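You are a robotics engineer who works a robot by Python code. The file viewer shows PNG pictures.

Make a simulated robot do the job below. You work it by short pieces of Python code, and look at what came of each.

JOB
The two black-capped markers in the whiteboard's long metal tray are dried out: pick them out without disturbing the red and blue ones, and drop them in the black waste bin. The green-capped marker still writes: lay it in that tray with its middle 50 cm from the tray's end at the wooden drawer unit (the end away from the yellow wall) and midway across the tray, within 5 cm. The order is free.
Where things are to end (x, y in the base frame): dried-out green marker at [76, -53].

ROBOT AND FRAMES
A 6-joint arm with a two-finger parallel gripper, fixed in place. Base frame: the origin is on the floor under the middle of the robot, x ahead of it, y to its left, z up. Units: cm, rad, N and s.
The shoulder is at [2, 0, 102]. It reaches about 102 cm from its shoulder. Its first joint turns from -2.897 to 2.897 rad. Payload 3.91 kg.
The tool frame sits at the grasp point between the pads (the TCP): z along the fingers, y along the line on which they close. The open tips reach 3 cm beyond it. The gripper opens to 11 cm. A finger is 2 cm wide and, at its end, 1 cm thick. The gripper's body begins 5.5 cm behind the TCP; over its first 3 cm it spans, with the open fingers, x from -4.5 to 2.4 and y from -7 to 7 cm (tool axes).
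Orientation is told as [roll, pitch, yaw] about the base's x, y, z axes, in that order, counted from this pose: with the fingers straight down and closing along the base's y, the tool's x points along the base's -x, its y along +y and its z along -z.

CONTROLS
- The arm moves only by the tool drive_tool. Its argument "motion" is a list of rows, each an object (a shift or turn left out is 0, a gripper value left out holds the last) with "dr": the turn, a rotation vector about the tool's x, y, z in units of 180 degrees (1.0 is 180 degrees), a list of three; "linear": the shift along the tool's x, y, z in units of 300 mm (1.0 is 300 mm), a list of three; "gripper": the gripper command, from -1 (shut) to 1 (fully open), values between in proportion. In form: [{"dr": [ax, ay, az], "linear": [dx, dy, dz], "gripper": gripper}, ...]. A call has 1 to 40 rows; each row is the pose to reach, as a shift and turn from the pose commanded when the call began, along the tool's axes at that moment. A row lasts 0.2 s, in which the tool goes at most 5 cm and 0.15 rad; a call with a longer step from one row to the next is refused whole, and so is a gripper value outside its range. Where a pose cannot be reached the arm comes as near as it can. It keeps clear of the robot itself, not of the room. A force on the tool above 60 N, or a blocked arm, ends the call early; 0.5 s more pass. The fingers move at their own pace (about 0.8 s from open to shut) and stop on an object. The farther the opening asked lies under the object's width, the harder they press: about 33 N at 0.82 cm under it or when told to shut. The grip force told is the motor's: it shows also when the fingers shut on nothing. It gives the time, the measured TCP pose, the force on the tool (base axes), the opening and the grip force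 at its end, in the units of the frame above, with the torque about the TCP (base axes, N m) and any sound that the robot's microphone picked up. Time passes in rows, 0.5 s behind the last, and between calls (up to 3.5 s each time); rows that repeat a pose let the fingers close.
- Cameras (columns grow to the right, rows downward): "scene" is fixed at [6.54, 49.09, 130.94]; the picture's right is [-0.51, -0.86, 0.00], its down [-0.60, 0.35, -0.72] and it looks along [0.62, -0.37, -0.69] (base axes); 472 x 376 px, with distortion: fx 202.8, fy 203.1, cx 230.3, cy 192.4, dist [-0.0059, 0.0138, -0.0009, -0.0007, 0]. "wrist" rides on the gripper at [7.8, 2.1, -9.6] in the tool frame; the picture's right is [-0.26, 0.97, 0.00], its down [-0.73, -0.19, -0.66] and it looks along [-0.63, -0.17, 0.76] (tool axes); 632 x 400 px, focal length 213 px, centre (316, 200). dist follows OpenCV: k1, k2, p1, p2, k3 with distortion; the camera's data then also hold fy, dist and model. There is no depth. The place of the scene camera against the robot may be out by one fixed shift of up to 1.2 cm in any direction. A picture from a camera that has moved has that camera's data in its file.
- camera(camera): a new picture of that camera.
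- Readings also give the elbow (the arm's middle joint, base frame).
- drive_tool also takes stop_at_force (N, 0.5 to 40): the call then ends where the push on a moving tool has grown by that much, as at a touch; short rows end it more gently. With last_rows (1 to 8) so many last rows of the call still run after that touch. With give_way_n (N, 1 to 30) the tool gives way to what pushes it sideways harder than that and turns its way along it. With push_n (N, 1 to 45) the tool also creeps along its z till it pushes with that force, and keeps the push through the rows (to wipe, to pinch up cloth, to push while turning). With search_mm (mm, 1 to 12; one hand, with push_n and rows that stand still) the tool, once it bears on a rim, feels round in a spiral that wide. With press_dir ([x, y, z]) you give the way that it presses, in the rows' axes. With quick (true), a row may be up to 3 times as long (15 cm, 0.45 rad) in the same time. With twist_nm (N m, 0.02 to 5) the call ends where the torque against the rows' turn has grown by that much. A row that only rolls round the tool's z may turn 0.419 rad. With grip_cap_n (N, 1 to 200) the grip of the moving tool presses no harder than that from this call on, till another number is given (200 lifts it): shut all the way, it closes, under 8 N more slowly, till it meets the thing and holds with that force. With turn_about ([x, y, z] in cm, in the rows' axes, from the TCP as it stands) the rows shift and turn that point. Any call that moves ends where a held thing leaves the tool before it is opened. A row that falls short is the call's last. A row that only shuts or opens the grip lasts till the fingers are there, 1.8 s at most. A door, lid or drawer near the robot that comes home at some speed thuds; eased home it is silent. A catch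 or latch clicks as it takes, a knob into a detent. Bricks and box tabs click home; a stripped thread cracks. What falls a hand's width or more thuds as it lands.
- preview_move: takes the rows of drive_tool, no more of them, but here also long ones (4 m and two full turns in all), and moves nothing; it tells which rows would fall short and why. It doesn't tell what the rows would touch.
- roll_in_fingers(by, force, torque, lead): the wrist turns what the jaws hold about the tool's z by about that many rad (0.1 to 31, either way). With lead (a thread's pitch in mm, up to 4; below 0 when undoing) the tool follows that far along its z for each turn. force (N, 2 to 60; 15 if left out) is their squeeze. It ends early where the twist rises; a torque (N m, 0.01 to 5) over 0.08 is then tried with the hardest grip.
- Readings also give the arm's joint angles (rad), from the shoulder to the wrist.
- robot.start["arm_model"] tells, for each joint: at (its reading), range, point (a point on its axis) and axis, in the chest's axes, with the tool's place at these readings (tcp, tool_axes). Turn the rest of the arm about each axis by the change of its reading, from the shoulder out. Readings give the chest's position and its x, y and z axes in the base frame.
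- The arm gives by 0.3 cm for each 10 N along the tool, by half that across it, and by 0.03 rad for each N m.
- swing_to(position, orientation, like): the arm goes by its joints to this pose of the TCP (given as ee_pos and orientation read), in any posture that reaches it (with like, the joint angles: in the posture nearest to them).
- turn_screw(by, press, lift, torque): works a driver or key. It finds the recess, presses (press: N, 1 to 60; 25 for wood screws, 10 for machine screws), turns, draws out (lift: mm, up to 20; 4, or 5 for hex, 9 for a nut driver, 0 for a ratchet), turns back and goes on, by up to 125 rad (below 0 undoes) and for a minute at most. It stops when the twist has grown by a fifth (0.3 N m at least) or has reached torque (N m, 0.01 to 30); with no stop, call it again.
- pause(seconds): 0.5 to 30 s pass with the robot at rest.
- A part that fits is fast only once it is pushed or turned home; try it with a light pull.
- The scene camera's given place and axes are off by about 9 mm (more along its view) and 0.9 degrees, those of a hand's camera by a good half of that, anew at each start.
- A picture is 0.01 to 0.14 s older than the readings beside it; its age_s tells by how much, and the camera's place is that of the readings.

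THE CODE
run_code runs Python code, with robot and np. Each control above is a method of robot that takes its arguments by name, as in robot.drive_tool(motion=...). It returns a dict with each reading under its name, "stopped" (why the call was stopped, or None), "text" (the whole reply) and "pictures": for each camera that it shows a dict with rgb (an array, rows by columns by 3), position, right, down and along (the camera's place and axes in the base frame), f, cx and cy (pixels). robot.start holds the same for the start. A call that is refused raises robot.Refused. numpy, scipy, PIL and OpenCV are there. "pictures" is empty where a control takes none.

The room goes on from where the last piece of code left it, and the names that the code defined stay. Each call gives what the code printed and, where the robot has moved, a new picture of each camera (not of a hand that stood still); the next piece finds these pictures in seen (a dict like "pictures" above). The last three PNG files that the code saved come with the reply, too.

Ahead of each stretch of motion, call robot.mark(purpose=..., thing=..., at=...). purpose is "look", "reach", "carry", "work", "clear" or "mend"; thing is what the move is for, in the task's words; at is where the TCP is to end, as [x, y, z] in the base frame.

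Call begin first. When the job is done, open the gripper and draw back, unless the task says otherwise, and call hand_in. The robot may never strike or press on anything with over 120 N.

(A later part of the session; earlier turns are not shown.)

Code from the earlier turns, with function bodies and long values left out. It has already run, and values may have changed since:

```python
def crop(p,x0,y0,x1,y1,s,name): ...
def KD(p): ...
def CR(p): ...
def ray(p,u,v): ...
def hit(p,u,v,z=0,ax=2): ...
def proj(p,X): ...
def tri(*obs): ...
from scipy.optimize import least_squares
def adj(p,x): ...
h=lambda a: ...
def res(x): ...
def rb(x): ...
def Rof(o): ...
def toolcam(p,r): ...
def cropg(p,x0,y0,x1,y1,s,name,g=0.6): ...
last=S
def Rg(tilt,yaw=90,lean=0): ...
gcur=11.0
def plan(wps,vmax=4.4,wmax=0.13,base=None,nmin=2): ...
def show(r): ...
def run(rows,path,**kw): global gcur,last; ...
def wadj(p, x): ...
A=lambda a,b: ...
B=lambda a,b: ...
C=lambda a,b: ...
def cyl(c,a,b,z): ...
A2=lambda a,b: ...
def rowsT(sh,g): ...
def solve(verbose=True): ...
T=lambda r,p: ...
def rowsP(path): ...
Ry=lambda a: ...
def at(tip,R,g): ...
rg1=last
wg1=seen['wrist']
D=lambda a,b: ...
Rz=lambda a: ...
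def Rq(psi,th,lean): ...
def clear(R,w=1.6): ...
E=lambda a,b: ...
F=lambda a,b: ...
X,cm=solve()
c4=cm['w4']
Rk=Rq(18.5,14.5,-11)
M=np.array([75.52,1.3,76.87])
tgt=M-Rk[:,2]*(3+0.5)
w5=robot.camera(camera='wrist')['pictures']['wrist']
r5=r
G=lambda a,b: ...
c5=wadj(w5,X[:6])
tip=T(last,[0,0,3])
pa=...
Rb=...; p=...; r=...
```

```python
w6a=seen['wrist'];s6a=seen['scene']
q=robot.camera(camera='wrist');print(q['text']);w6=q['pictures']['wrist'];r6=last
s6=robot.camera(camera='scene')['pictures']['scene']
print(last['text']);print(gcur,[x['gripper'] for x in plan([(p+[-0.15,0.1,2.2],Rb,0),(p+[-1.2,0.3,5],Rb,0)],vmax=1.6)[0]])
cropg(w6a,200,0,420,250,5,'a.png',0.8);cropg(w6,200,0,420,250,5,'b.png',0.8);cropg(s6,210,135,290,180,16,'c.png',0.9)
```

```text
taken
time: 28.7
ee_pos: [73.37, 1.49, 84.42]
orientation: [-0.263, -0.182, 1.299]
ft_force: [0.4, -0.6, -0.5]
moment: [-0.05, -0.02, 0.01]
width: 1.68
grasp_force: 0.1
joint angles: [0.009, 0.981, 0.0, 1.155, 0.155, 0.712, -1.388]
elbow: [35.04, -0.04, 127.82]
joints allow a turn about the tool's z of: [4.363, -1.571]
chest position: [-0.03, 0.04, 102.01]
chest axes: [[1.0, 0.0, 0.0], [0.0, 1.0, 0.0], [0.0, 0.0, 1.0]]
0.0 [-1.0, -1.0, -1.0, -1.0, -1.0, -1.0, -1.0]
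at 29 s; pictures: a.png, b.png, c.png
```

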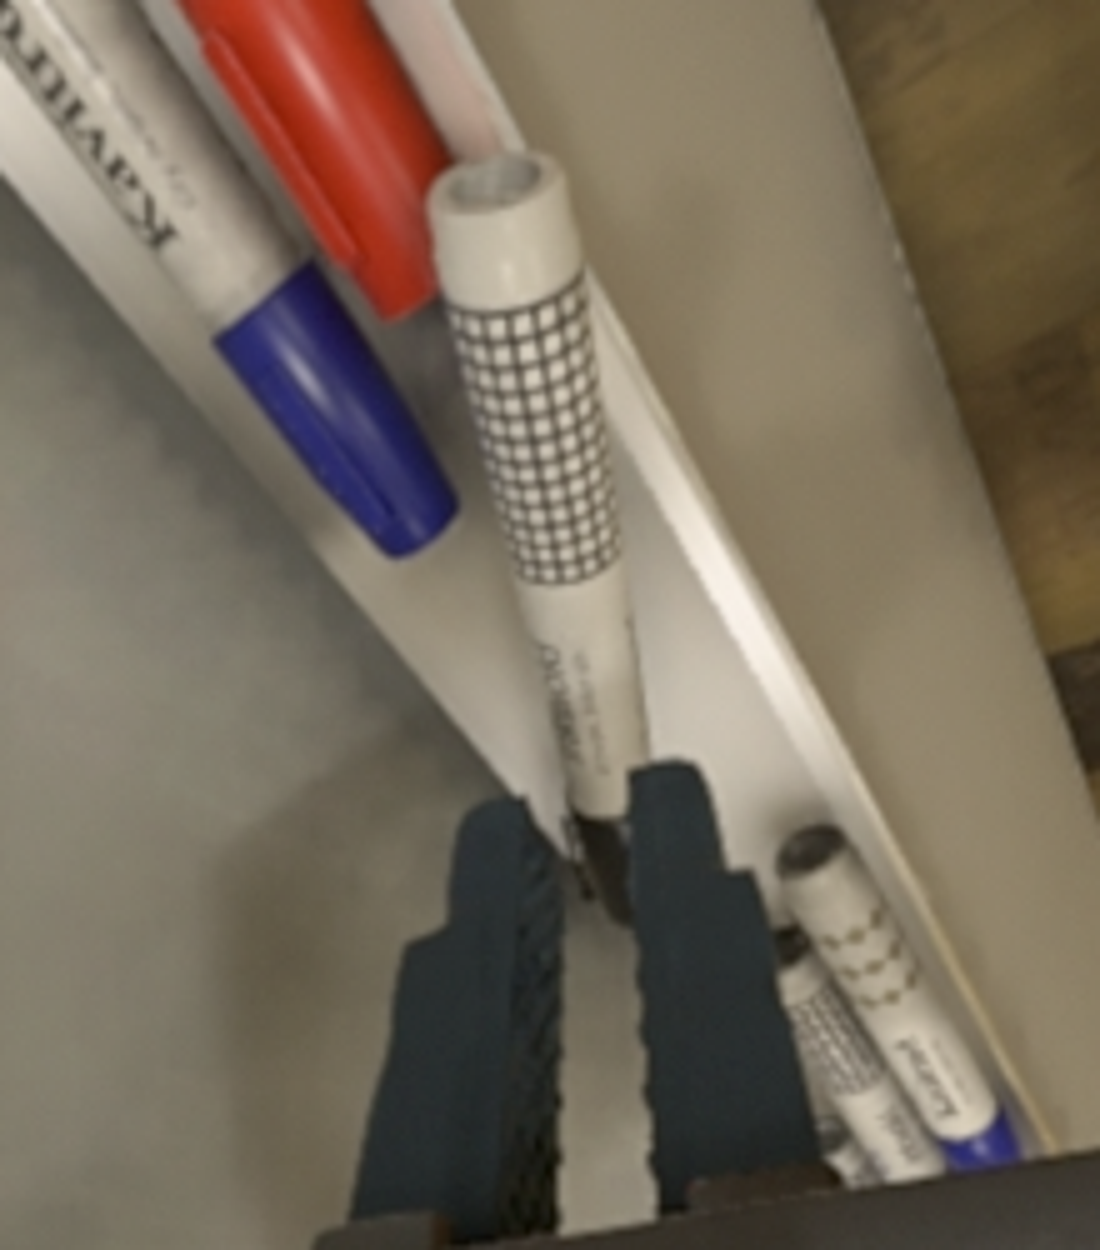

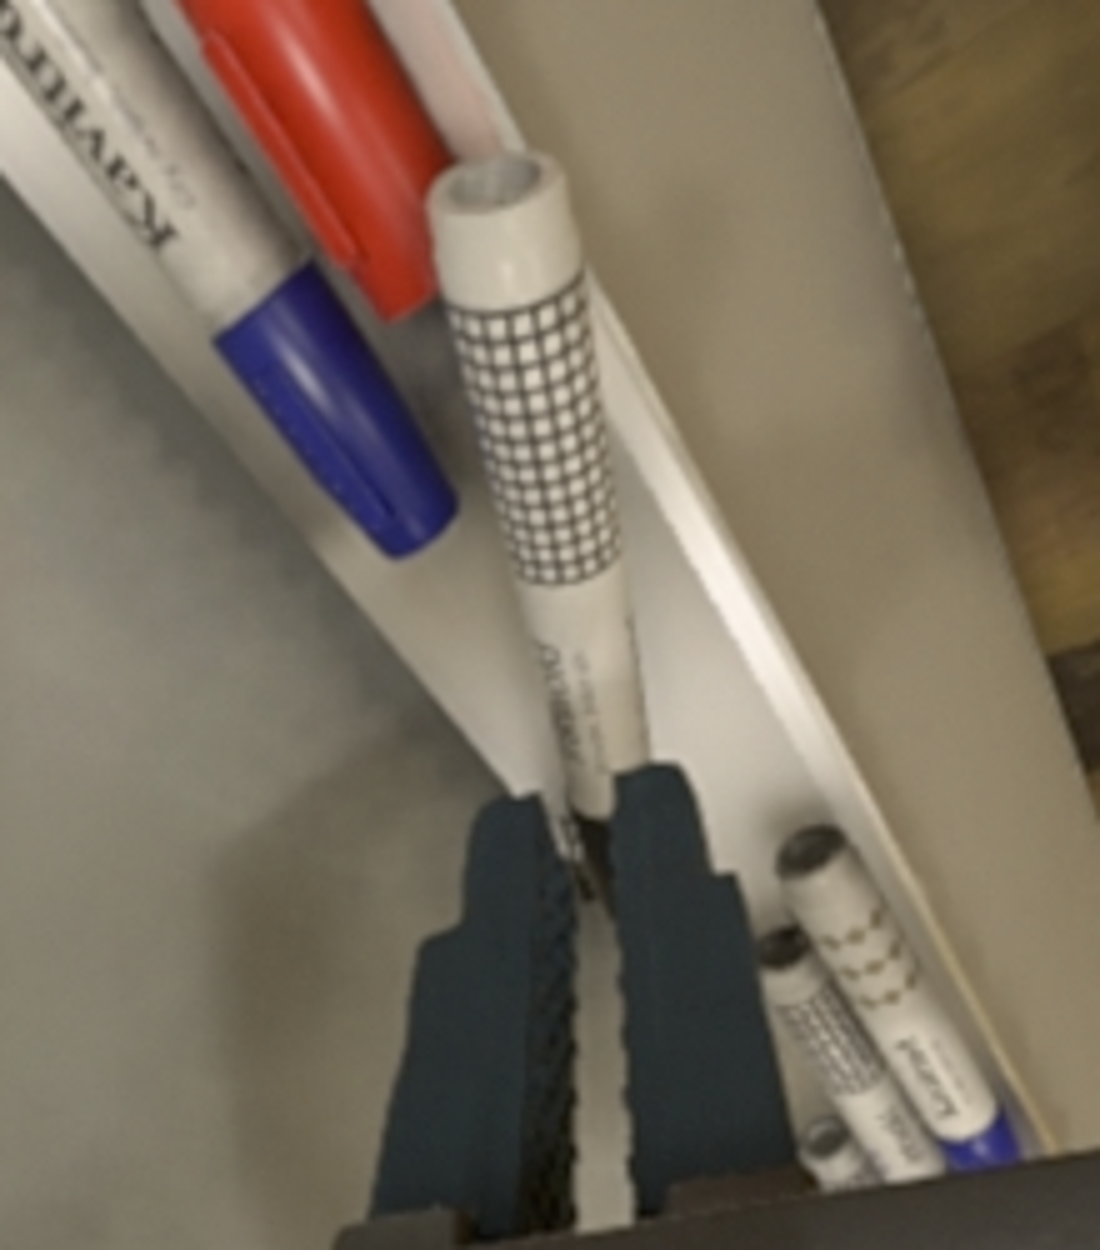

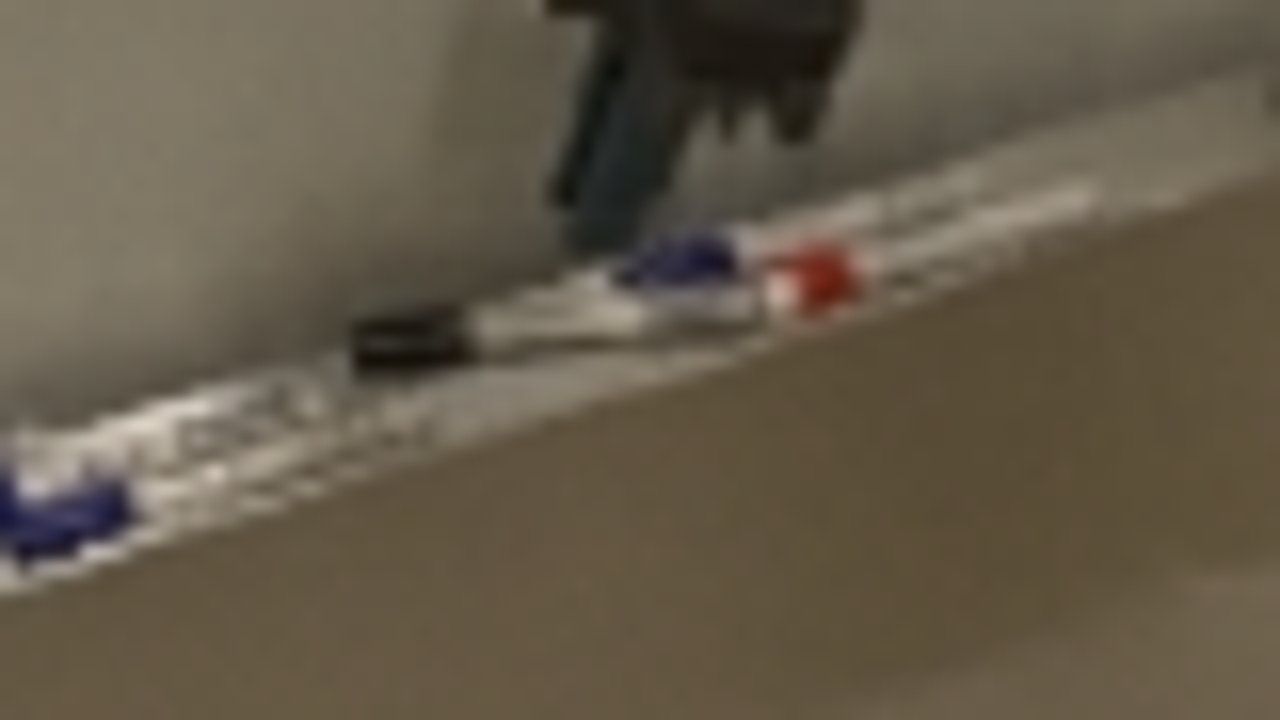

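```python
H=lambda a,b:(200+a/5,b/5);c6=wadj(w6,X[:6]);cs=cm['s']
print('blue base',cyl(c6,H(214,340),H(315,258),77),'blue end',cyl(c6,H(390,557),H(459,508),77),'red corner',hit(c6,*H(385,320),77),hit(c4,*E(418,280),77))
print('tail',tri((c6,*H(492,180)),(cs,*D(795,292))))
print('cap base',tri((c6,*H(608,800)),(cs,*D(470,335))))
print('cap end',tri((c6,*H(632,895)),(cs,*D(362,348))))
print('grid end',tri((c6,*H(569,564)),(cs,*D(640,313))))
obs=[(0.8,H(441,300),H(583,268)),(4.8,H(517,572),H(621,556)),(8.3,H(556,730),H(645,715))]
def rm(x):
    p=x[:3];d=np.array([np.sin(x[3])*np.cos(x[4]),np.cos(x[3])*np.cos(x[4]),-np.sin(x[4])]);r=[]
    for s,a,b in obs:
        for e in(a,b):
            o,v=ray(c6,*e);n=np.cross(v,d);n/=np.linalg.norm(n);r.append((abs(n@(p-o))-0.8)/0.03)
    for s,uv in [(0,H(492,180)),(1.2,H(512,284)),(5.2,H(569,564)),(10.3,H(608,800))]: r+=list((proj(c6,p+s*d)[0]-uv)/1.0)
    for s,uv in [(0,D(795,292)),(10.3,D(470,335)),(13.8,D(362,348))]: r+=list((proj(cs,p+s*d)[0]-uv)/0.7)
    r.append(((p+13.5*d)[2]-76.85)/0.15)
    return r
o=least_squares(rm,[72.5,-4,78,.35,.1]);print(o.x[:3],o.x[3:]*57.3,o.fun)
x=o.x;mp0=x[:3];md=np.array([np.sin(x[3])*np.cos(x[4]),np.cos(x[3])*np.cos(x[4]),-np.sin(x[4])])
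for s in(3,4,5,6,7,8,13.8):print(s,mp0+s*md)
print('blueA tail',hit(c6,*H(812,852),76.9),'blueB',hit(c6,*H(785,948),76.9))
```

```text
blue base (array([76.4 , -4.95, 77.  ]), np.float64(1.71)) blue end (array([76.55, -1.35, 77.  ]), np.float64(1.3)) red corner [75.07 -3.95 77.  ] [74.92 -3.98 77.  ]
tail (array([72.3 , -4.64, 78.26]), [0.05, 0.05])
cap base (array([76.51,  4.33, 77.2 ]), [0.13, 0.13])
cap end (array([77.87,  7.26, 76.78]), [0.03, 0.03])
grid end (array([74.23, -0.3 , 77.81]), [0.09, 0.09])
[72.26 -4.72 78.41] [25.13  7.55] [ 1.48  0.99 -1.34 -0.74 -0.93 -0.47 -0.48 -2.16  0.3   0.97  0.33  2.12
  1.44 -0.52  0.16 -0.46 -0.86  0.09 -1.38  0.42 -1.44]
3 [73.52 -2.02 78.01]
4 [73.94 -1.13 77.88]
5 [74.36 -0.23 77.75]
6 [74.78  0.67 77.62]
7 [75.2   1.57 77.49]
8 [75.63  2.46 77.36]
13.8 [78.07  7.67 76.59]
blueA tail [73.82  7.33 76.9 ] blueB [75.49  9.83 76.9 ]
at 29 s; pictures: none, as the robot has not moved
```

```python
Rk=Rq(25,15,-7);M=np.array([75.18,1.65,77.5]);print(clear(Rk,1.9),clear(Rk,2.7))
tgt=M-Rk[:,2]*(3+0.35)
robot.mark(purpose='mend',thing='second black-capped marker',at=[float(a) for a in M-Rk[:,2]*2.4])
rows,path=plan([(M-Rk[:,2]*(3+2),Rk,2.8),(tgt,Rk,2.8)],vmax=0.55)
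for x_ in rows:x_['gripper']=2*2.8/11-1
r=run(rows,path,stop_at_force=3,grip_cap_n=200)
print(T(r,[0,0,3]))
w7=robot.camera(camera='wrist')['pictures']['wrist'];r7=r
cropg(w7,200,0,420,250,5,'a.png',0.8)
```

```text
[ 3.35  4.11 -0.62 -2.1 ] [ 3.35  4.11 -0.73 -2.45]
{'stopped': None, 'time': 31.9, 'ee_pos': [74.45, 1.45, 81.04], 'orientation': [-0.259, -0.12, 1.166], 'ft_force': [-0.4, -0.2, 0.6], 'moment': [0.03, 0.03, 0.0], 'width': 2.81, 'grasp_force': 0.1, 'joint angles': [-0.021, 1.054, 0.0, 1.107, 0.0, 0.695, -1.127]}
["joints allow a turn about the tool's z of: [4.014, -1.745]"]
[75.29  1.47 78.16]
at 32 s; pictures: scene, wrist, a.png
```

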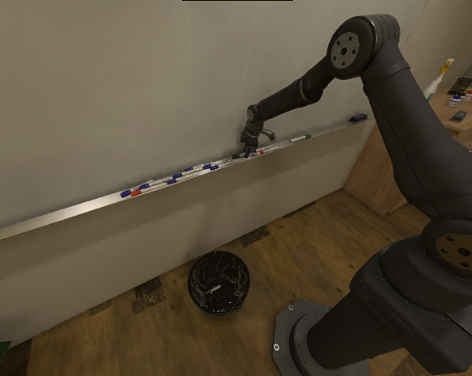

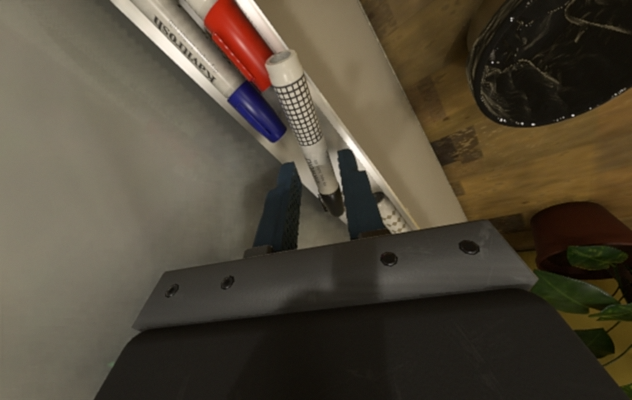

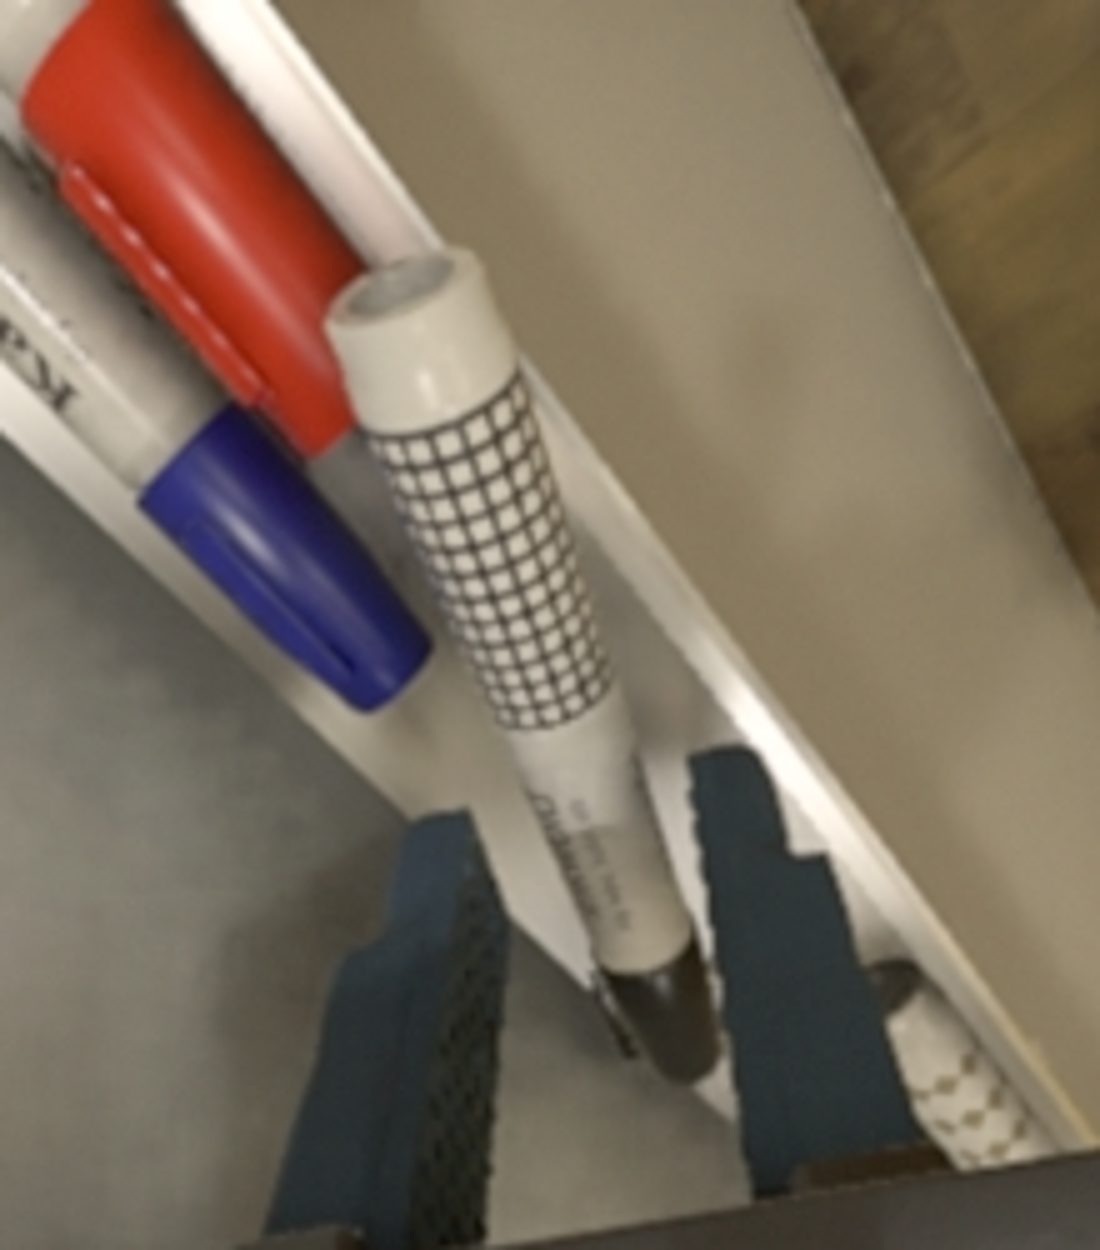

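```python
c7=wadj(w7,X[:6]);R7=Rof(r7['orientation'])
for n,a,b in [('tail',H(492,180),H(400,287)),('g0',H(512,284),H(443,393)),('g1',H(569,564),H(556,699)),('capb',H(608,800),H(645,945))]:
    P,e=tri((c6,*a),(c7,*b));print(n,P,e,R7.T@(P-r7['ee_pos']))
for n,a,b,z in [('g0',H(365,425),H(521,362),78.2),('g1',H(498,718),H(614,680),77.75),('capb',H(597,960),H(692,930),77.15)]:
    P,d=cyl(c7,a,b,z);print(n,P,R7.T@(P-r7['ee_pos']))
print([hit(c7,*a,76.2) for a in(H(0,433),H(410,820),H(735,1122))],T(r7,[-2.4,-5.45,-5.3]),T(r7,[2.4,-5.45,-5.3]))
```

```text
tail [72.72 -4.5  77.36] [0.01, 0.01] [6.55 0.02 3.01]
g0 [73.16 -3.53 77.23] [0.04, 0.04] [5.5  0.06 3.26]
g1 [74.8   0.12 76.89] [0.03, 0.03] [1.57 0.2  4.07]
capb [77.88  5.73 75.38] [0.02, 0.02] [-4.57  0.18  6.42]
g0 [72.62 -3.65 78.2 ] [5.71 0.24 2.18]
g1 [74.22 -0.26 77.75] [2.05 0.33 3.08]
capb [76.44  4.32 77.15] [-2.93  0.42  4.31]
[array([78.98, -6.58, 76.2 ]), array([78.94,  0.85, 76.2 ]), array([78.79, 10.33, 76.2 ])] [78.68  1.38 87.8 ] [76.8  -3.   87.22]
at 32 s; pictures: none, as the robot has not moved
```

```python
Rb=Rof(last['orientation']);tip=T(last,[0,0,3])
pa=[at(tip+[-0.05,0,-dz],Rb,g) for dz,g in[(.2,2.8),(.45,2.8),(.68,2.0),(.85,2.0),(1.0,2.0),(1.12,2.0),(1.22,2.0),(1.31,2.0)]]
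r=run(*rowsP(pa),stop_at_force=3);print(T(r,[0,0,3]))
w8=robot.camera(camera='wrist')['pictures']['wrist'];r8=r
cropg(w8,200,0,420,250,5,'a.png',0.8)
```

```text
{'stopped': "stopped in row 3: the force on the tool changed by as much as was asked; the commanded pose now lies on the row's line, as far along as the tool got", 'time': 33.0, 'ee_pos': [74.27, 1.53, 80.46], 'orientation': [-0.259, -0.12, 1.166], 'ft_force': [0.2, -0.1, -0.9], 'moment': [0.05, 0.01, 0.02], 'width': 1.94, 'grasp_force': 0.1, 'joint angles': [-0.021, 1.058, 0.0, 1.112, 0.0, 0.688, -1.127]}
["joints allow a turn about the tool's z of: [4.014, -1.745]", "stopped in row 3: the force on the tool changed by as much as was asked; the commanded pose now lies on the row's line, as far along as the tool got"]
[75.11  1.55 77.58]
at 33 s; pictures: scene, wrist, a.png
```

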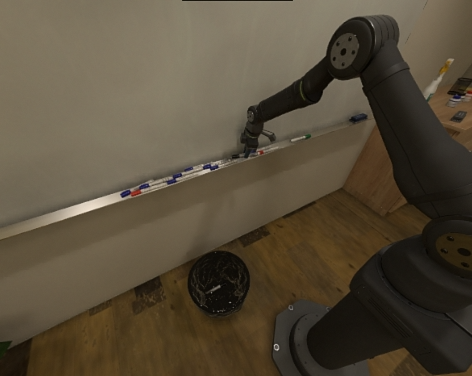

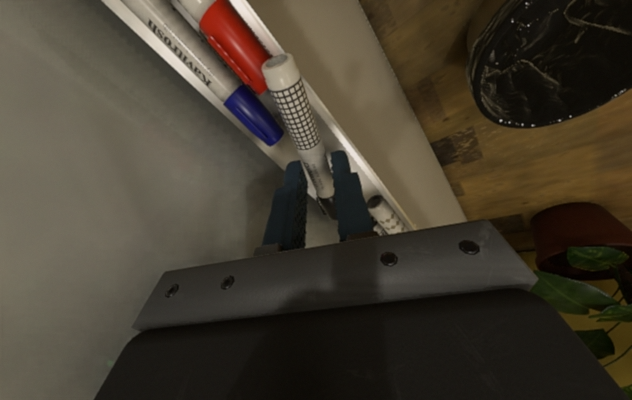

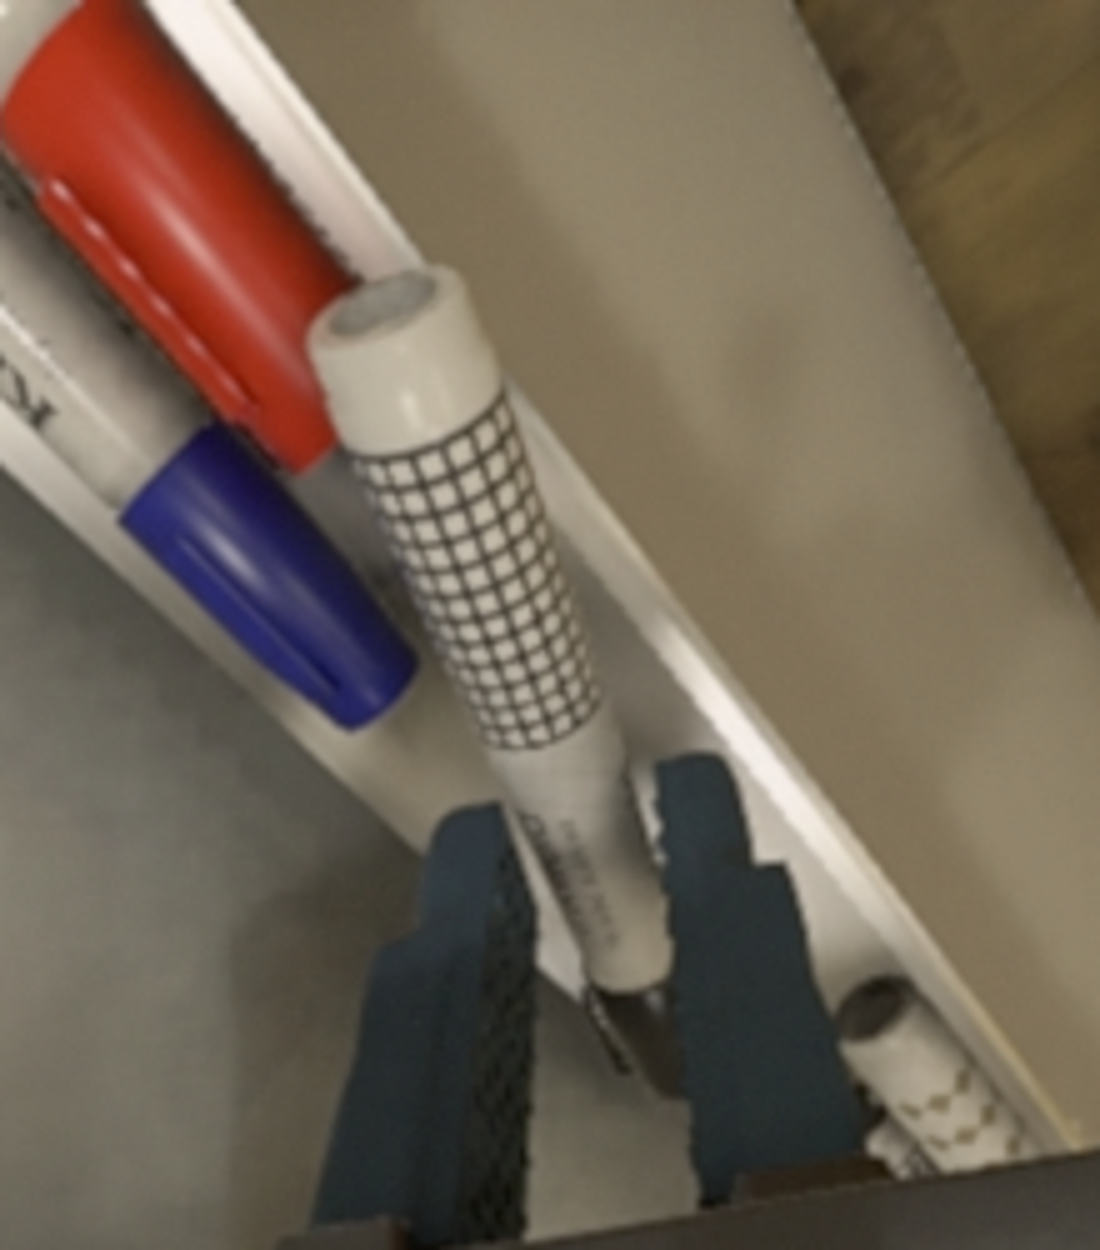

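```python
c8=wadj(w8,X[:6]);P,d=cyl(c8,H(484,738),H(602,700),77.75);print(P,Rof(r8['orientation']).T@(P-r8['ee_pos']))
rows=[{'linear':[0,0,z/30]} for z in(.14,.28,.4,.51,.61,.7)]
r=run(rows,[(None,None,1.94)],stop_at_force=3.5);print(T(r,[0,0,3]))
w9=robot.camera(camera='wrist')['pictures']['wrist'];r9=r
cropg(w9,200,0,420,250,5,'a.png',0.8)
```

```text
[74.5  -0.36 77.75] [ 1.96 -0.29  2.66]
{'stopped': None, 'time': 34.5, 'ee_pos': [74.36, 1.45, 80.11], 'orientation': [-0.259, -0.12, 1.166], 'ft_force': [-0.1, 0.7, -0.1], 'moment': [0.0, -0.01, -0.02], 'width': 1.94, 'grasp_force': 0.0, 'joint angles': [-0.021, 1.068, 0.0, 1.105, 0.0, 0.682, -1.129]}
["joints allow a turn about the tool's z of: [4.014, -1.745]"]
[75.2   1.47 77.23]
at 35 s; pictures: scene, wrist, a.png
```

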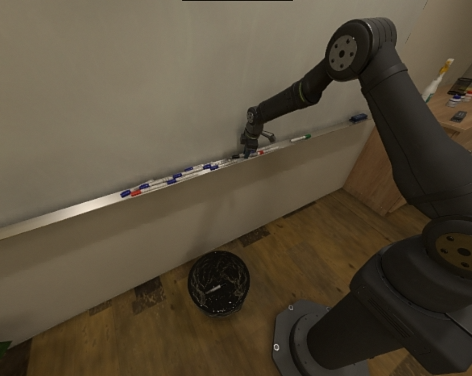

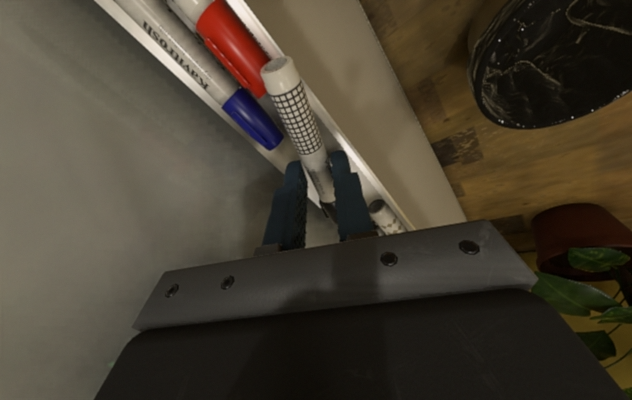

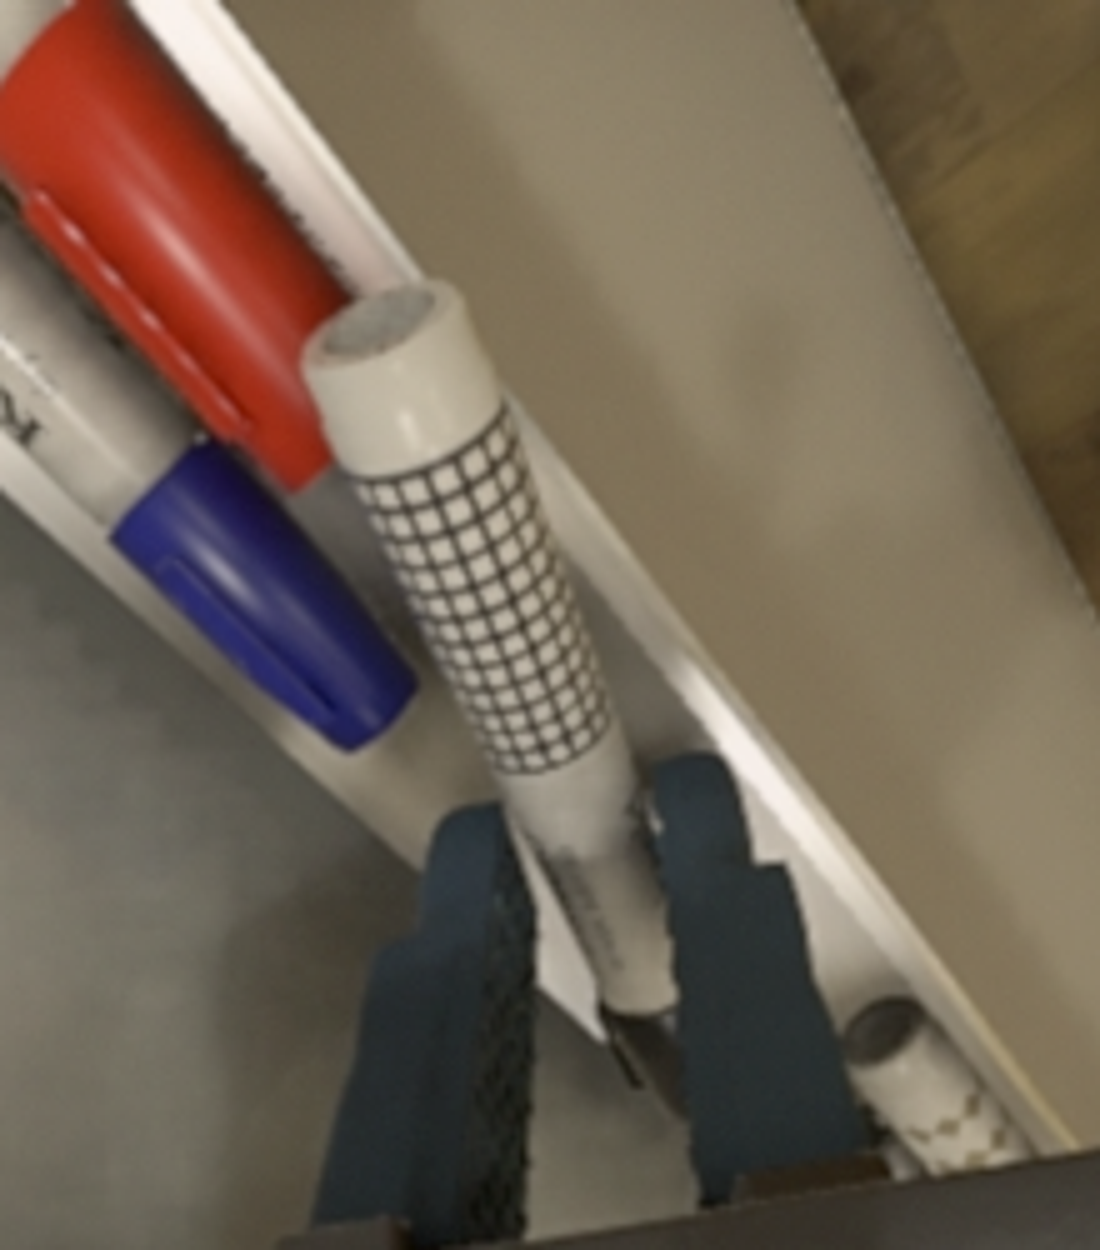

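```python
rows=[{'linear':[0,0,z/30]} for z in(.12,.22,.3)]
r=run(rows,[(None,None,1.94)],stop_at_force=3.5);print(T(r,[0,0,3]))
r=run(*rowsT([[0,0,0]],0));print(T(r,[0,0,3]))
w10=robot.camera(camera='wrist')['pictures']['wrist'];r10=r
cropg(w10,200,0,420,250,5,'a.png',0.8)
```

```text
{'stopped': None, 'time': 35.5, 'ee_pos': [74.51, 1.4, 79.72], 'orientation': [-0.259, -0.12, 1.166], 'ft_force': [0.7, 0.3, 2.1], 'moment': [-0.02, 0.03, -0.03], 'width': 1.93, 'grasp_force': 0.0, 'joint angles': [-0.019, 1.075, 0.0, 1.1, 0.0, 0.679, -1.131]}
["joints allow a turn about the tool's z of: [4.014, -1.745]"]
[75.35  1.42 76.84]
{'stopped': None, 'time': 36.0, 'ee_pos': [74.52, 1.39, 79.73], 'orientation': [-0.259, -0.12, 1.166], 'ft_force': [0.4, 0.0, 0.1], 'moment': [-0.01, 0.02, 0.03], 'width': 1.57, 'grasp_force': 32.8, 'joint angles': [-0.019, 1.075, 0.0, 1.1, -0.002, 0.679, -1.131]}
['mean force: [0.58, -0.03, 1.15]', "joints allow a turn about the tool's z of: [4.014, -1.745]"]
[75.36  1.41 76.85]
at 36 s; pictures: scene, wrist, a.png
```

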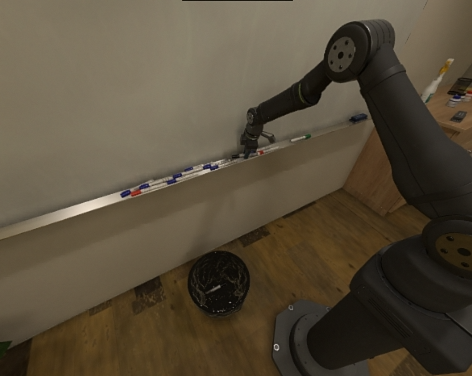

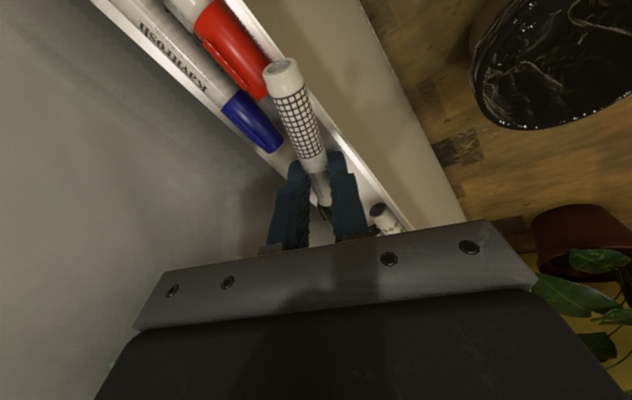

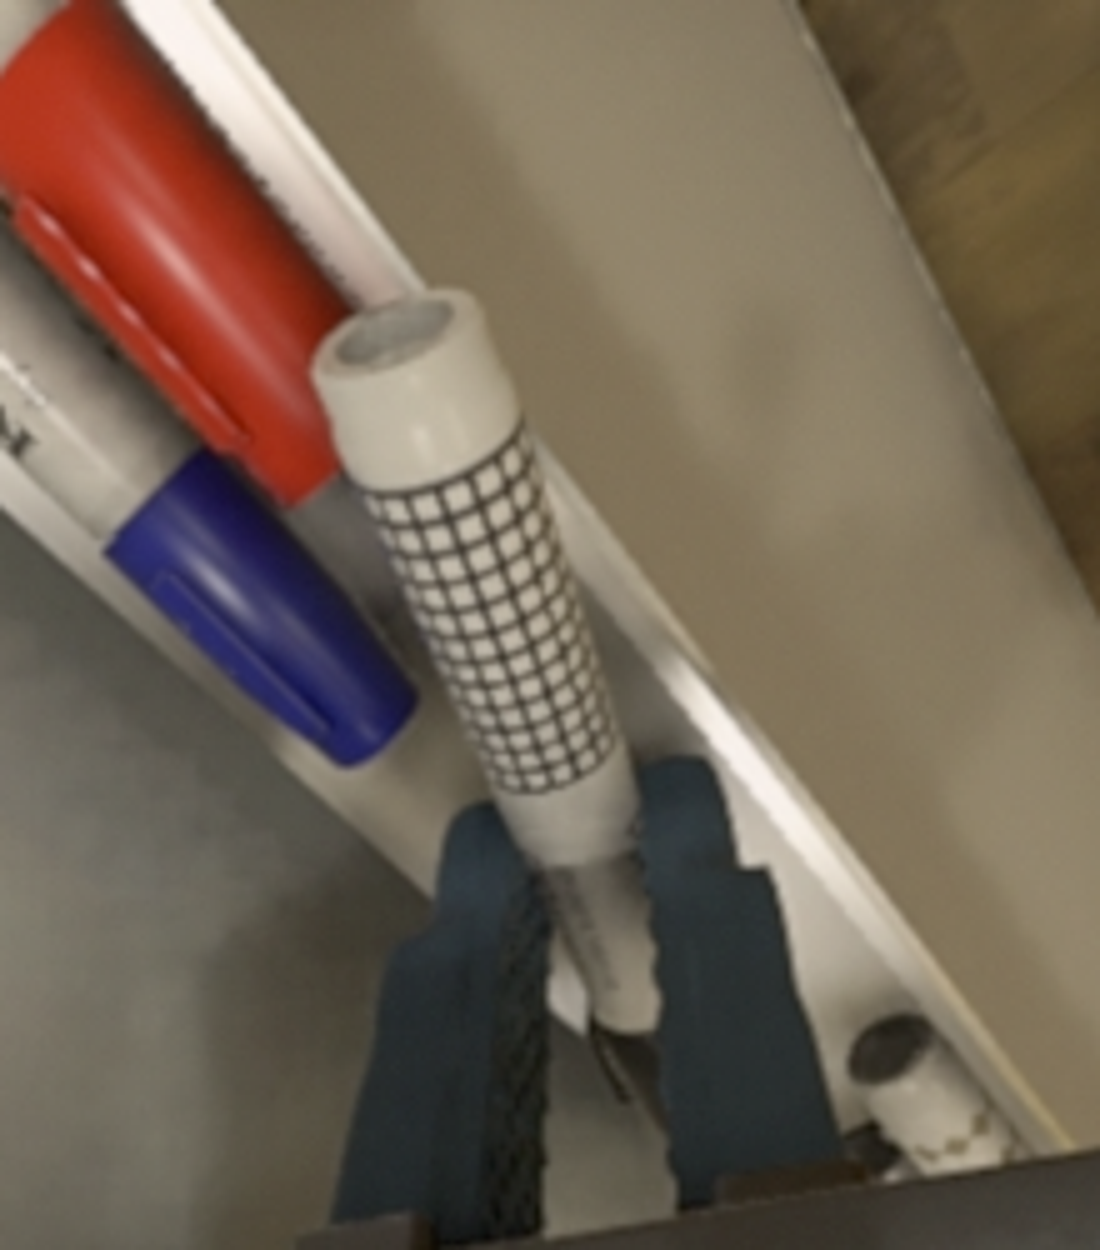

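```python
binp=[46.8,32.0,33.0]
robot.mark(purpose='carry',thing='second black-capped marker',at=binp)
Rb=Rof(last['orientation']);p=np.array(last['ee_pos'])
r=run(*plan([(p+[-0.3,0.1,4.2],Rb,0)],vmax=1.6))
```

```text
{'stopped': None, 'time': 37.6, 'ee_pos': [74.29, 1.51, 83.78], 'orientation': [-0.259, -0.12, 1.166], 'ft_force': [-0.1, 0.5, -0.5], 'moment': [0.02, 0.02, 0.01], 'width': 1.57, 'grasp_force': 33.1, 'joint angles': [-0.021, 1.011, 0.0, 1.107, 0.0, 0.738, -1.127]}
["joints allow a turn about the tool's z of: [4.014, -1.745]"]
at 38 s; pictures: scene, wrist
```

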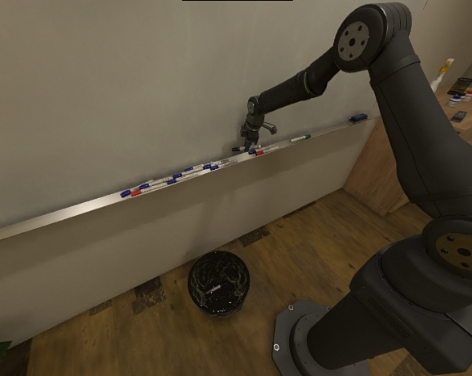

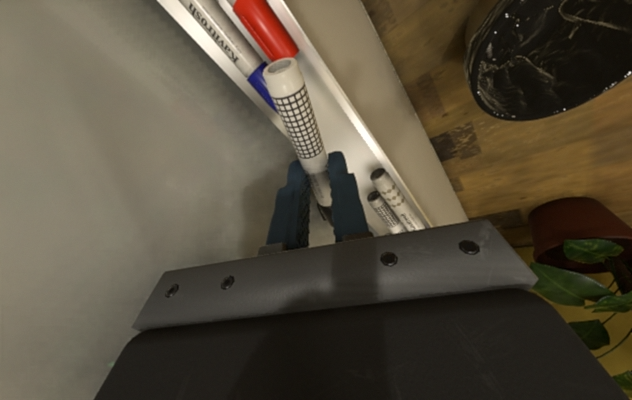

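```python
rows,path=plan([([64,3.5,84.8],Rb,0),([53,22,60],Rq(16,13.5,-3.5),0),(binp,Rq(8,12,0),0)],vmax=4.5)
print(len(rows),robot.preview_move(motion=rows)['text']);print(np.array([p[0] for p in path[:8]]))
r=run(rows,path)
```

```text
19 every row is in reach
[[73.07  1.63 84.06]
 [70.07  2.01 84.52]
 [65.68  2.9  84.79]
 [61.89  4.96 84.08]
 [59.64  7.71 81.36]
 [58.13 10.38 78.09]
 [56.94 12.96 74.6 ]
 [55.92 15.44 71.  ]]
{'stopped': None, 'time': 41.9, 'ee_pos': [46.77, 31.93, 32.96], 'orientation': [-0.212, -0.004, 1.432], 'ft_force': [-0.9, -0.2, -0.6], 'moment': [-0.01, -0.03, -0.01], 'width': 1.56, 'grasp_force': 32.6, 'joint angles': [-0.675, 1.892, 0.0, 0.894, -0.639, 0.257, -0.143]}
["joints allow a turn about the tool's z of: [3.142, -2.793]"]
at 42 s; pictures: scene, wrist
```

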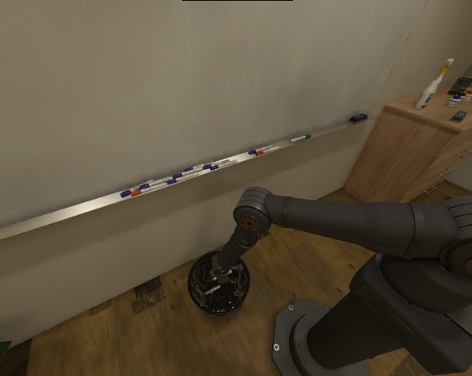

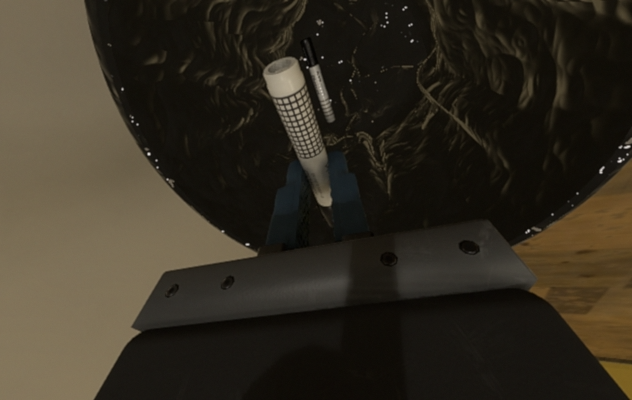

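```python
robot.mark(purpose='clear',thing='second black-capped marker',at=binp)
r=run(*rowsT([[0,0,0]],2.9))
c1=cm['w1']
print('green',hit(c1,*B(700,478),76.9),cyl(c1,B(692,670),B(787,655),76.9),cyl(c1,B(768,990),B(850,978),76.9),hit(cm['s'],290.8,140.6,76.9),hit(cm['s'],310.8,135.7,76.9))
c0=cm['w0']
print('tray end: lip',hit(c0,109,294.8,72.29,0),hit(c0,109,294.8,77.04),'back',hit(c0,130,301,79.02,0),hit(c0,130,301,76.2),'board edge',hit(c0,106.5,337.5,79.02,0),hit(c0,121.5,314.8,79.02,0),hit(cm['s'],375,103.5,79.02,0))
print('eraser',hit(cm['s'],350,120,76.3),hit(cm['s'],354,123,76.3))
def wd(tip,R): return np.linalg.norm(np.array(tip)-23.5*R[:,2]-[2,0,102])
for lean in(0,5,10,15,20): print(lean,[round(wd([75.6,y,76.75],Rq(0,15,lean)),1) for y in(-33,-35,-48,-49,-50,-51,-53)])
print(wd(T(rg1,[0,0,3]),Rof(rg1['orientation'])))
```

```text
{'stopped': None, 'time': 42.6, 'ee_pos': [46.79, 31.89, 32.94], 'orientation': [-0.212, -0.004, 1.432], 'ft_force': [-0.4, -0.3, -0.2], 'moment': [0.0, -0.03, -0.04], 'width': 2.84, 'grasp_force': 0.1, 'joint angles': [-0.675, 1.892, 0.0, 0.894, -0.639, 0.257, -0.145]}
['mean force: [-0.15, 0.16, -0.1]', "joints allow a turn about the tool's z of: [3.142, -2.793]", 'heard: thud, thud']
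green [ 75.08 -41.72  76.9 ] (array([ 75.29, -37.81,  76.9 ]), np.float64(1.58)) (array([ 75.74, -29.06,  76.9 ]), np.float64(1.6)) [ 76.03 -28.13  76.9 ] [ 74.81 -41.79  76.9 ]
tray end: lip [  72.29 -102.31   77.03] [  72.27 -102.28   77.04] back [  79.02 -102.44   75.9 ] [  78.51 -101.69   76.2 ] board edge [  79.02 -102.3    85.91] [  79.02 -102.23   79.99] [  79.02 -101.69   82.71]
eraser [ 78.57 -80.4   76.3 ] [ 74.45 -78.86  76.3 ]
0 [np.float64(75.2), np.float64(76.1), np.float64(82.9), np.float64(83.5), np.float64(84.1), np.float64(84.7), np.float64(85.9)]
5 [np.float64(74.3), np.float64(75.2), np.float64(81.7), np.float64(82.3), np.float64(82.9), np.float64(83.5), np.float64(84.6)]
10 [np.float64(73.6), np.float64(74.4), np.float64(80.7), np.float64(81.2), np.float64(81.8), np.float64(82.3), np.float64(83.5)]
15 [np.float64(73.0), np.float64(73.7), np.float64(79.7), np.float64(80.2), np.float64(80.8), np.float64(81.3), np.float64(82.5)]
20 [np.float64(72.4), np.float64(73.1), np.float64(78.9), np.float64(79.4), np.float64(79.9), np.float64(80.4), np.float64(81.5)]
81.11735781084231
at 43 s; pictures: scene, wrist
```

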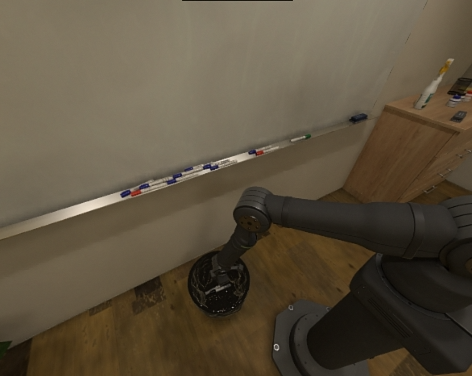

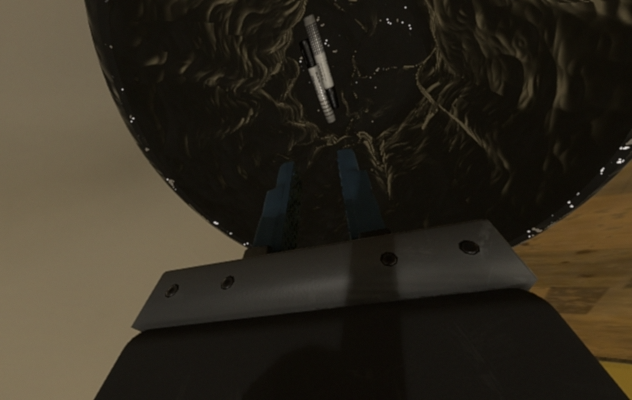

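```python
Rk=Rq(0,14.5,9);M=np.array([75.5,-31.4,76.9]);print(clear(Rk,1.6),clear(Rk,2.8))
tgt=M-Rk[:,2]*(3+2.2)
rows,path=plan([([52,17,58],Rq(5,13,3),2.85),([65,-22,84],Rk,2.85),([72.2,-29.8,86],Rk,2.85),(tgt,Rk,2.85)],vmax=4.7)
print(len(rows),tgt,robot.preview_move(motion=rows)['text']);print(np.array([p[0] for p in path[-8:]]))
robot.mark(purpose='reach',thing='green-capped marker',at=[float(a) for a in M-Rk[:,2]*2.75])
r=run(rows,path);print(T(r,[0,0,3]))
w11=robot.camera(camera='wrist')['pictures']['wrist'];r11=r
cropg(w11,200,0,420,250,5,'a.png',0.8)
```

```text
[ 3.32  3.35 -0.6  -1.78] [ 3.32  3.35 -0.75 -2.36]
23 [ 74.21 -30.59  81.87] every row is in reach
[[ 61.19 -13.77  80.57]
 [ 62.84 -17.7   82.37]
 [ 64.79 -21.62  83.87]
 [ 67.36 -25.3   84.99]
 [ 70.51 -28.58  85.81]
 [ 73.23 -30.31  84.78]
 [ 73.99 -30.57  82.61]
 [ 74.21 -30.59  81.87]]
{'stopped': None, 'time': 48.7, 'ee_pos': [74.26, -30.23, 82.05], 'orientation': [-0.25, 0.157, 1.534], 'ft_force': [-0.5, 0.3, 0.5], 'moment': [0.02, 0.0, 0.02], 'width': 2.84, 'grasp_force': 0.1, 'joint angles': [0.38, 1.166, 0.0, 0.841, -0.077, 0.846, -1.894]}
["joints allow a turn about the tool's z of: [4.887, -1.047]"]
[ 74.98 -30.71  79.18]
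at 49 s; pictures: scene, wrist, a.png
```

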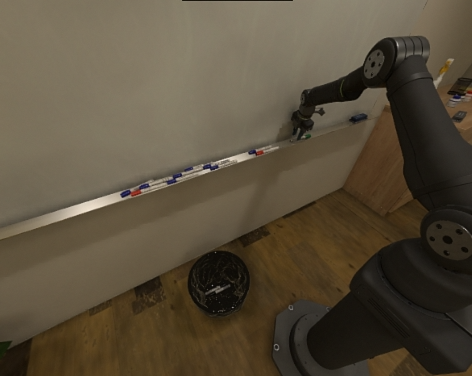

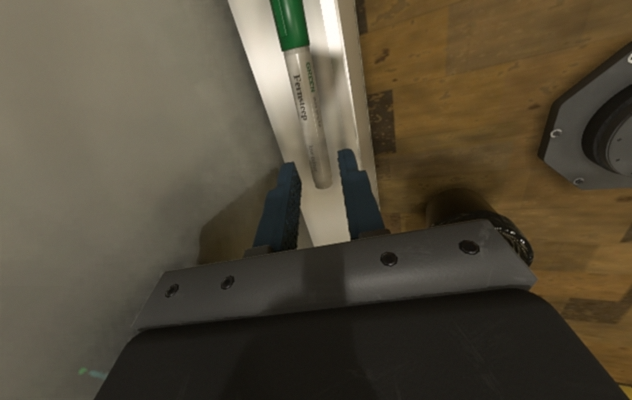

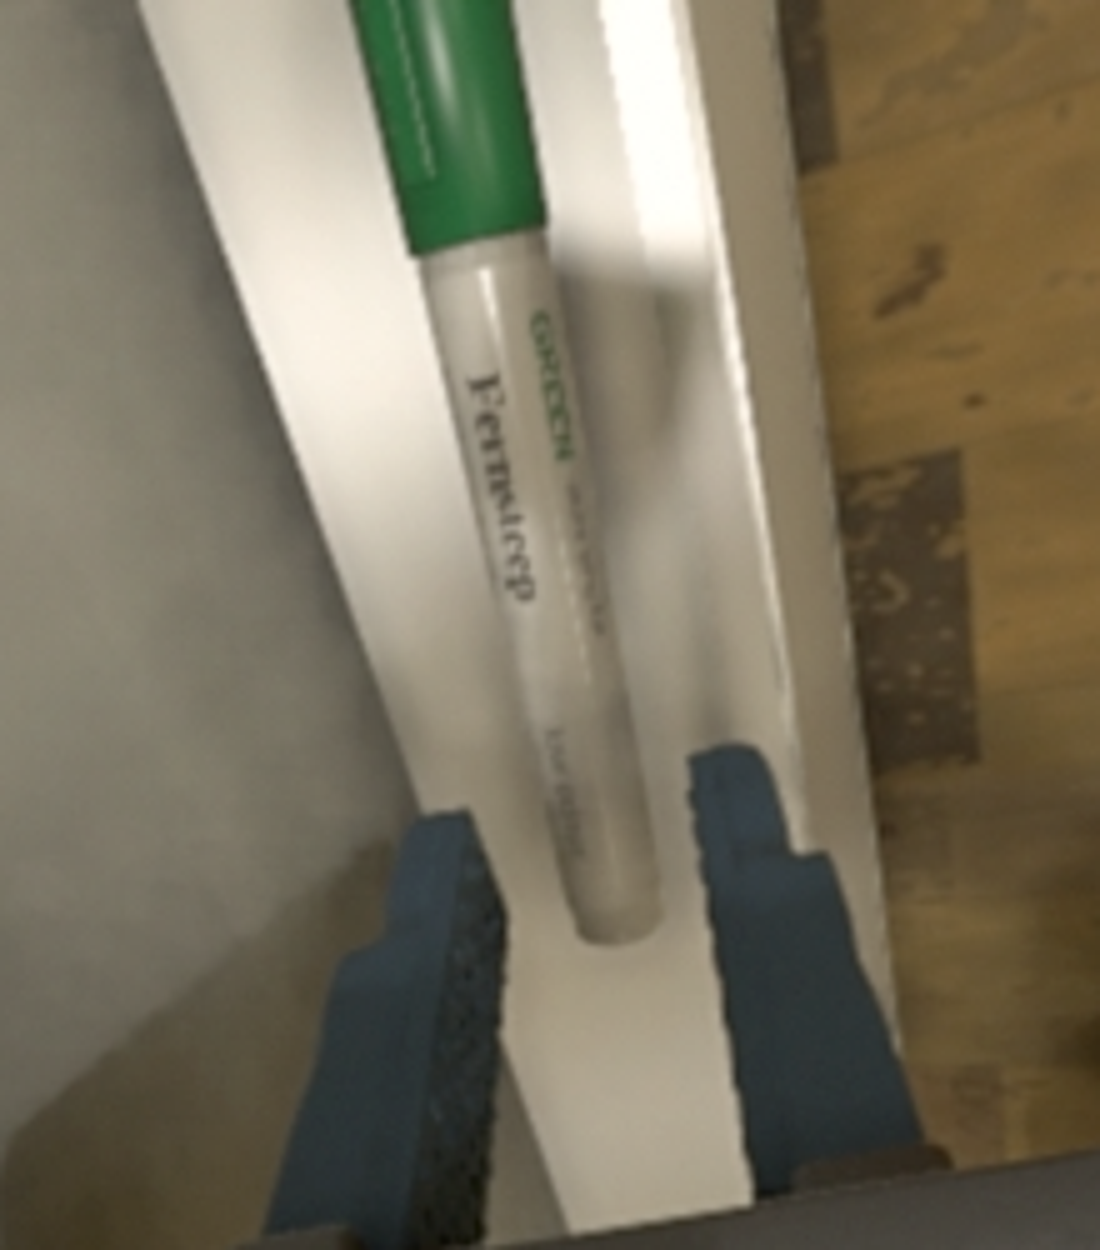

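```python
c11=wadj(w11,X[:6]);Rb=Rof(r11['orientation'])
for n,a,b in [('capb',H(410,252),H(546,222)),('mid',H(522,705),H(628,688)),('tail',H(570,905),H(661,890))]:
    P,d=cyl(c11,a,b,76.9);print(n,P,d,Rb.T@(P-r11['ee_pos']))
print('back',[hit(c11,*a,76.15) for a in(H(137,0),H(420,805),H(570,1230))],'crease',[hit(c11,*a,76.15) for a in(H(598,0),H(645,240))])
print(toolcam(w11,r11)['position'])
```

```text
capb [ 75.27 -37.74  76.9 ] 1.69 [6.57 0.3  6.38]
mid [ 75.52 -32.01  76.9 ] 1.6 [0.91 0.04 5.52]
tail [ 75.71 -28.6   76.9 ] 1.53 [-2.47 -0.15  5.02]
back [array([ 79.14, -41.25,  76.15]), array([ 79.11, -30.39,  76.15]), array([ 79.07, -20.04,  76.15])] crease [array([ 73.46, -39.52,  76.15]), array([ 73.42, -37.22,  76.15])]
[ 7.75  2.09 -9.57]
at 49 s; pictures: none, as the robot has not moved
```

```python
tip=T(last,[0,0,3]);end=np.array([75.5,-31.55,76.65])
def tp(z):
    f=min(1,(tip[2]-z)/(tip[2]-end[2]));q=tip+f*(end-tip);q[2]=z;return q
pa=[at(tp(z),Rb,g) for z,g in[(78.9,2.84),(78.45,2.84),(78.0,2.84),(77.6,2.84),(77.35,2.0),(77.15,2.0),(77.0,2.0),(76.87,2.0),(76.77,2.0),(76.68,2.0),(76.6,2.0),(76.52,2.0),(76.44,2.0),(76.36,2.0),(76.28,2.0)]]
r=run(*rowsP(pa),stop_at_force=3.5);print(T(r,[0,0,3]))
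w12=robot.camera(camera='wrist')['pictures']['wrist'];r12=r
cropg(w12,200,0,420,250,5,'a.png',0.8);cropg(wg1,200,0,420,250,5,'b.png',0.8)
```

```text
{'stopped': "stopped in row 15: the force on the tool changed by as much as was asked; the commanded pose now lies on the row's line, as far along as the tool got", 'time': 52.3, 'ee_pos': [74.9, -31.17, 79.52], 'orientation': [-0.25, 0.157, 1.534], 'ft_force': [0.2, -0.4, 0.8], 'moment': [0.01, 0.03, -0.01], 'width': 1.96, 'grasp_force': 0.1, 'joint angles': [0.389, 1.225, 0.0, 0.789, -0.075, 0.838, -1.901]}
["joints allow a turn about the tool's z of: [4.887, -1.047]", "stopped in row 15: the force on the tool changed by as much as was asked; the commanded pose now lies on the row's line, as far along as the tool got"]
[ 75.62 -31.65  76.65]
at 52 s; pictures: scene, wrist, a.png, b.png
```

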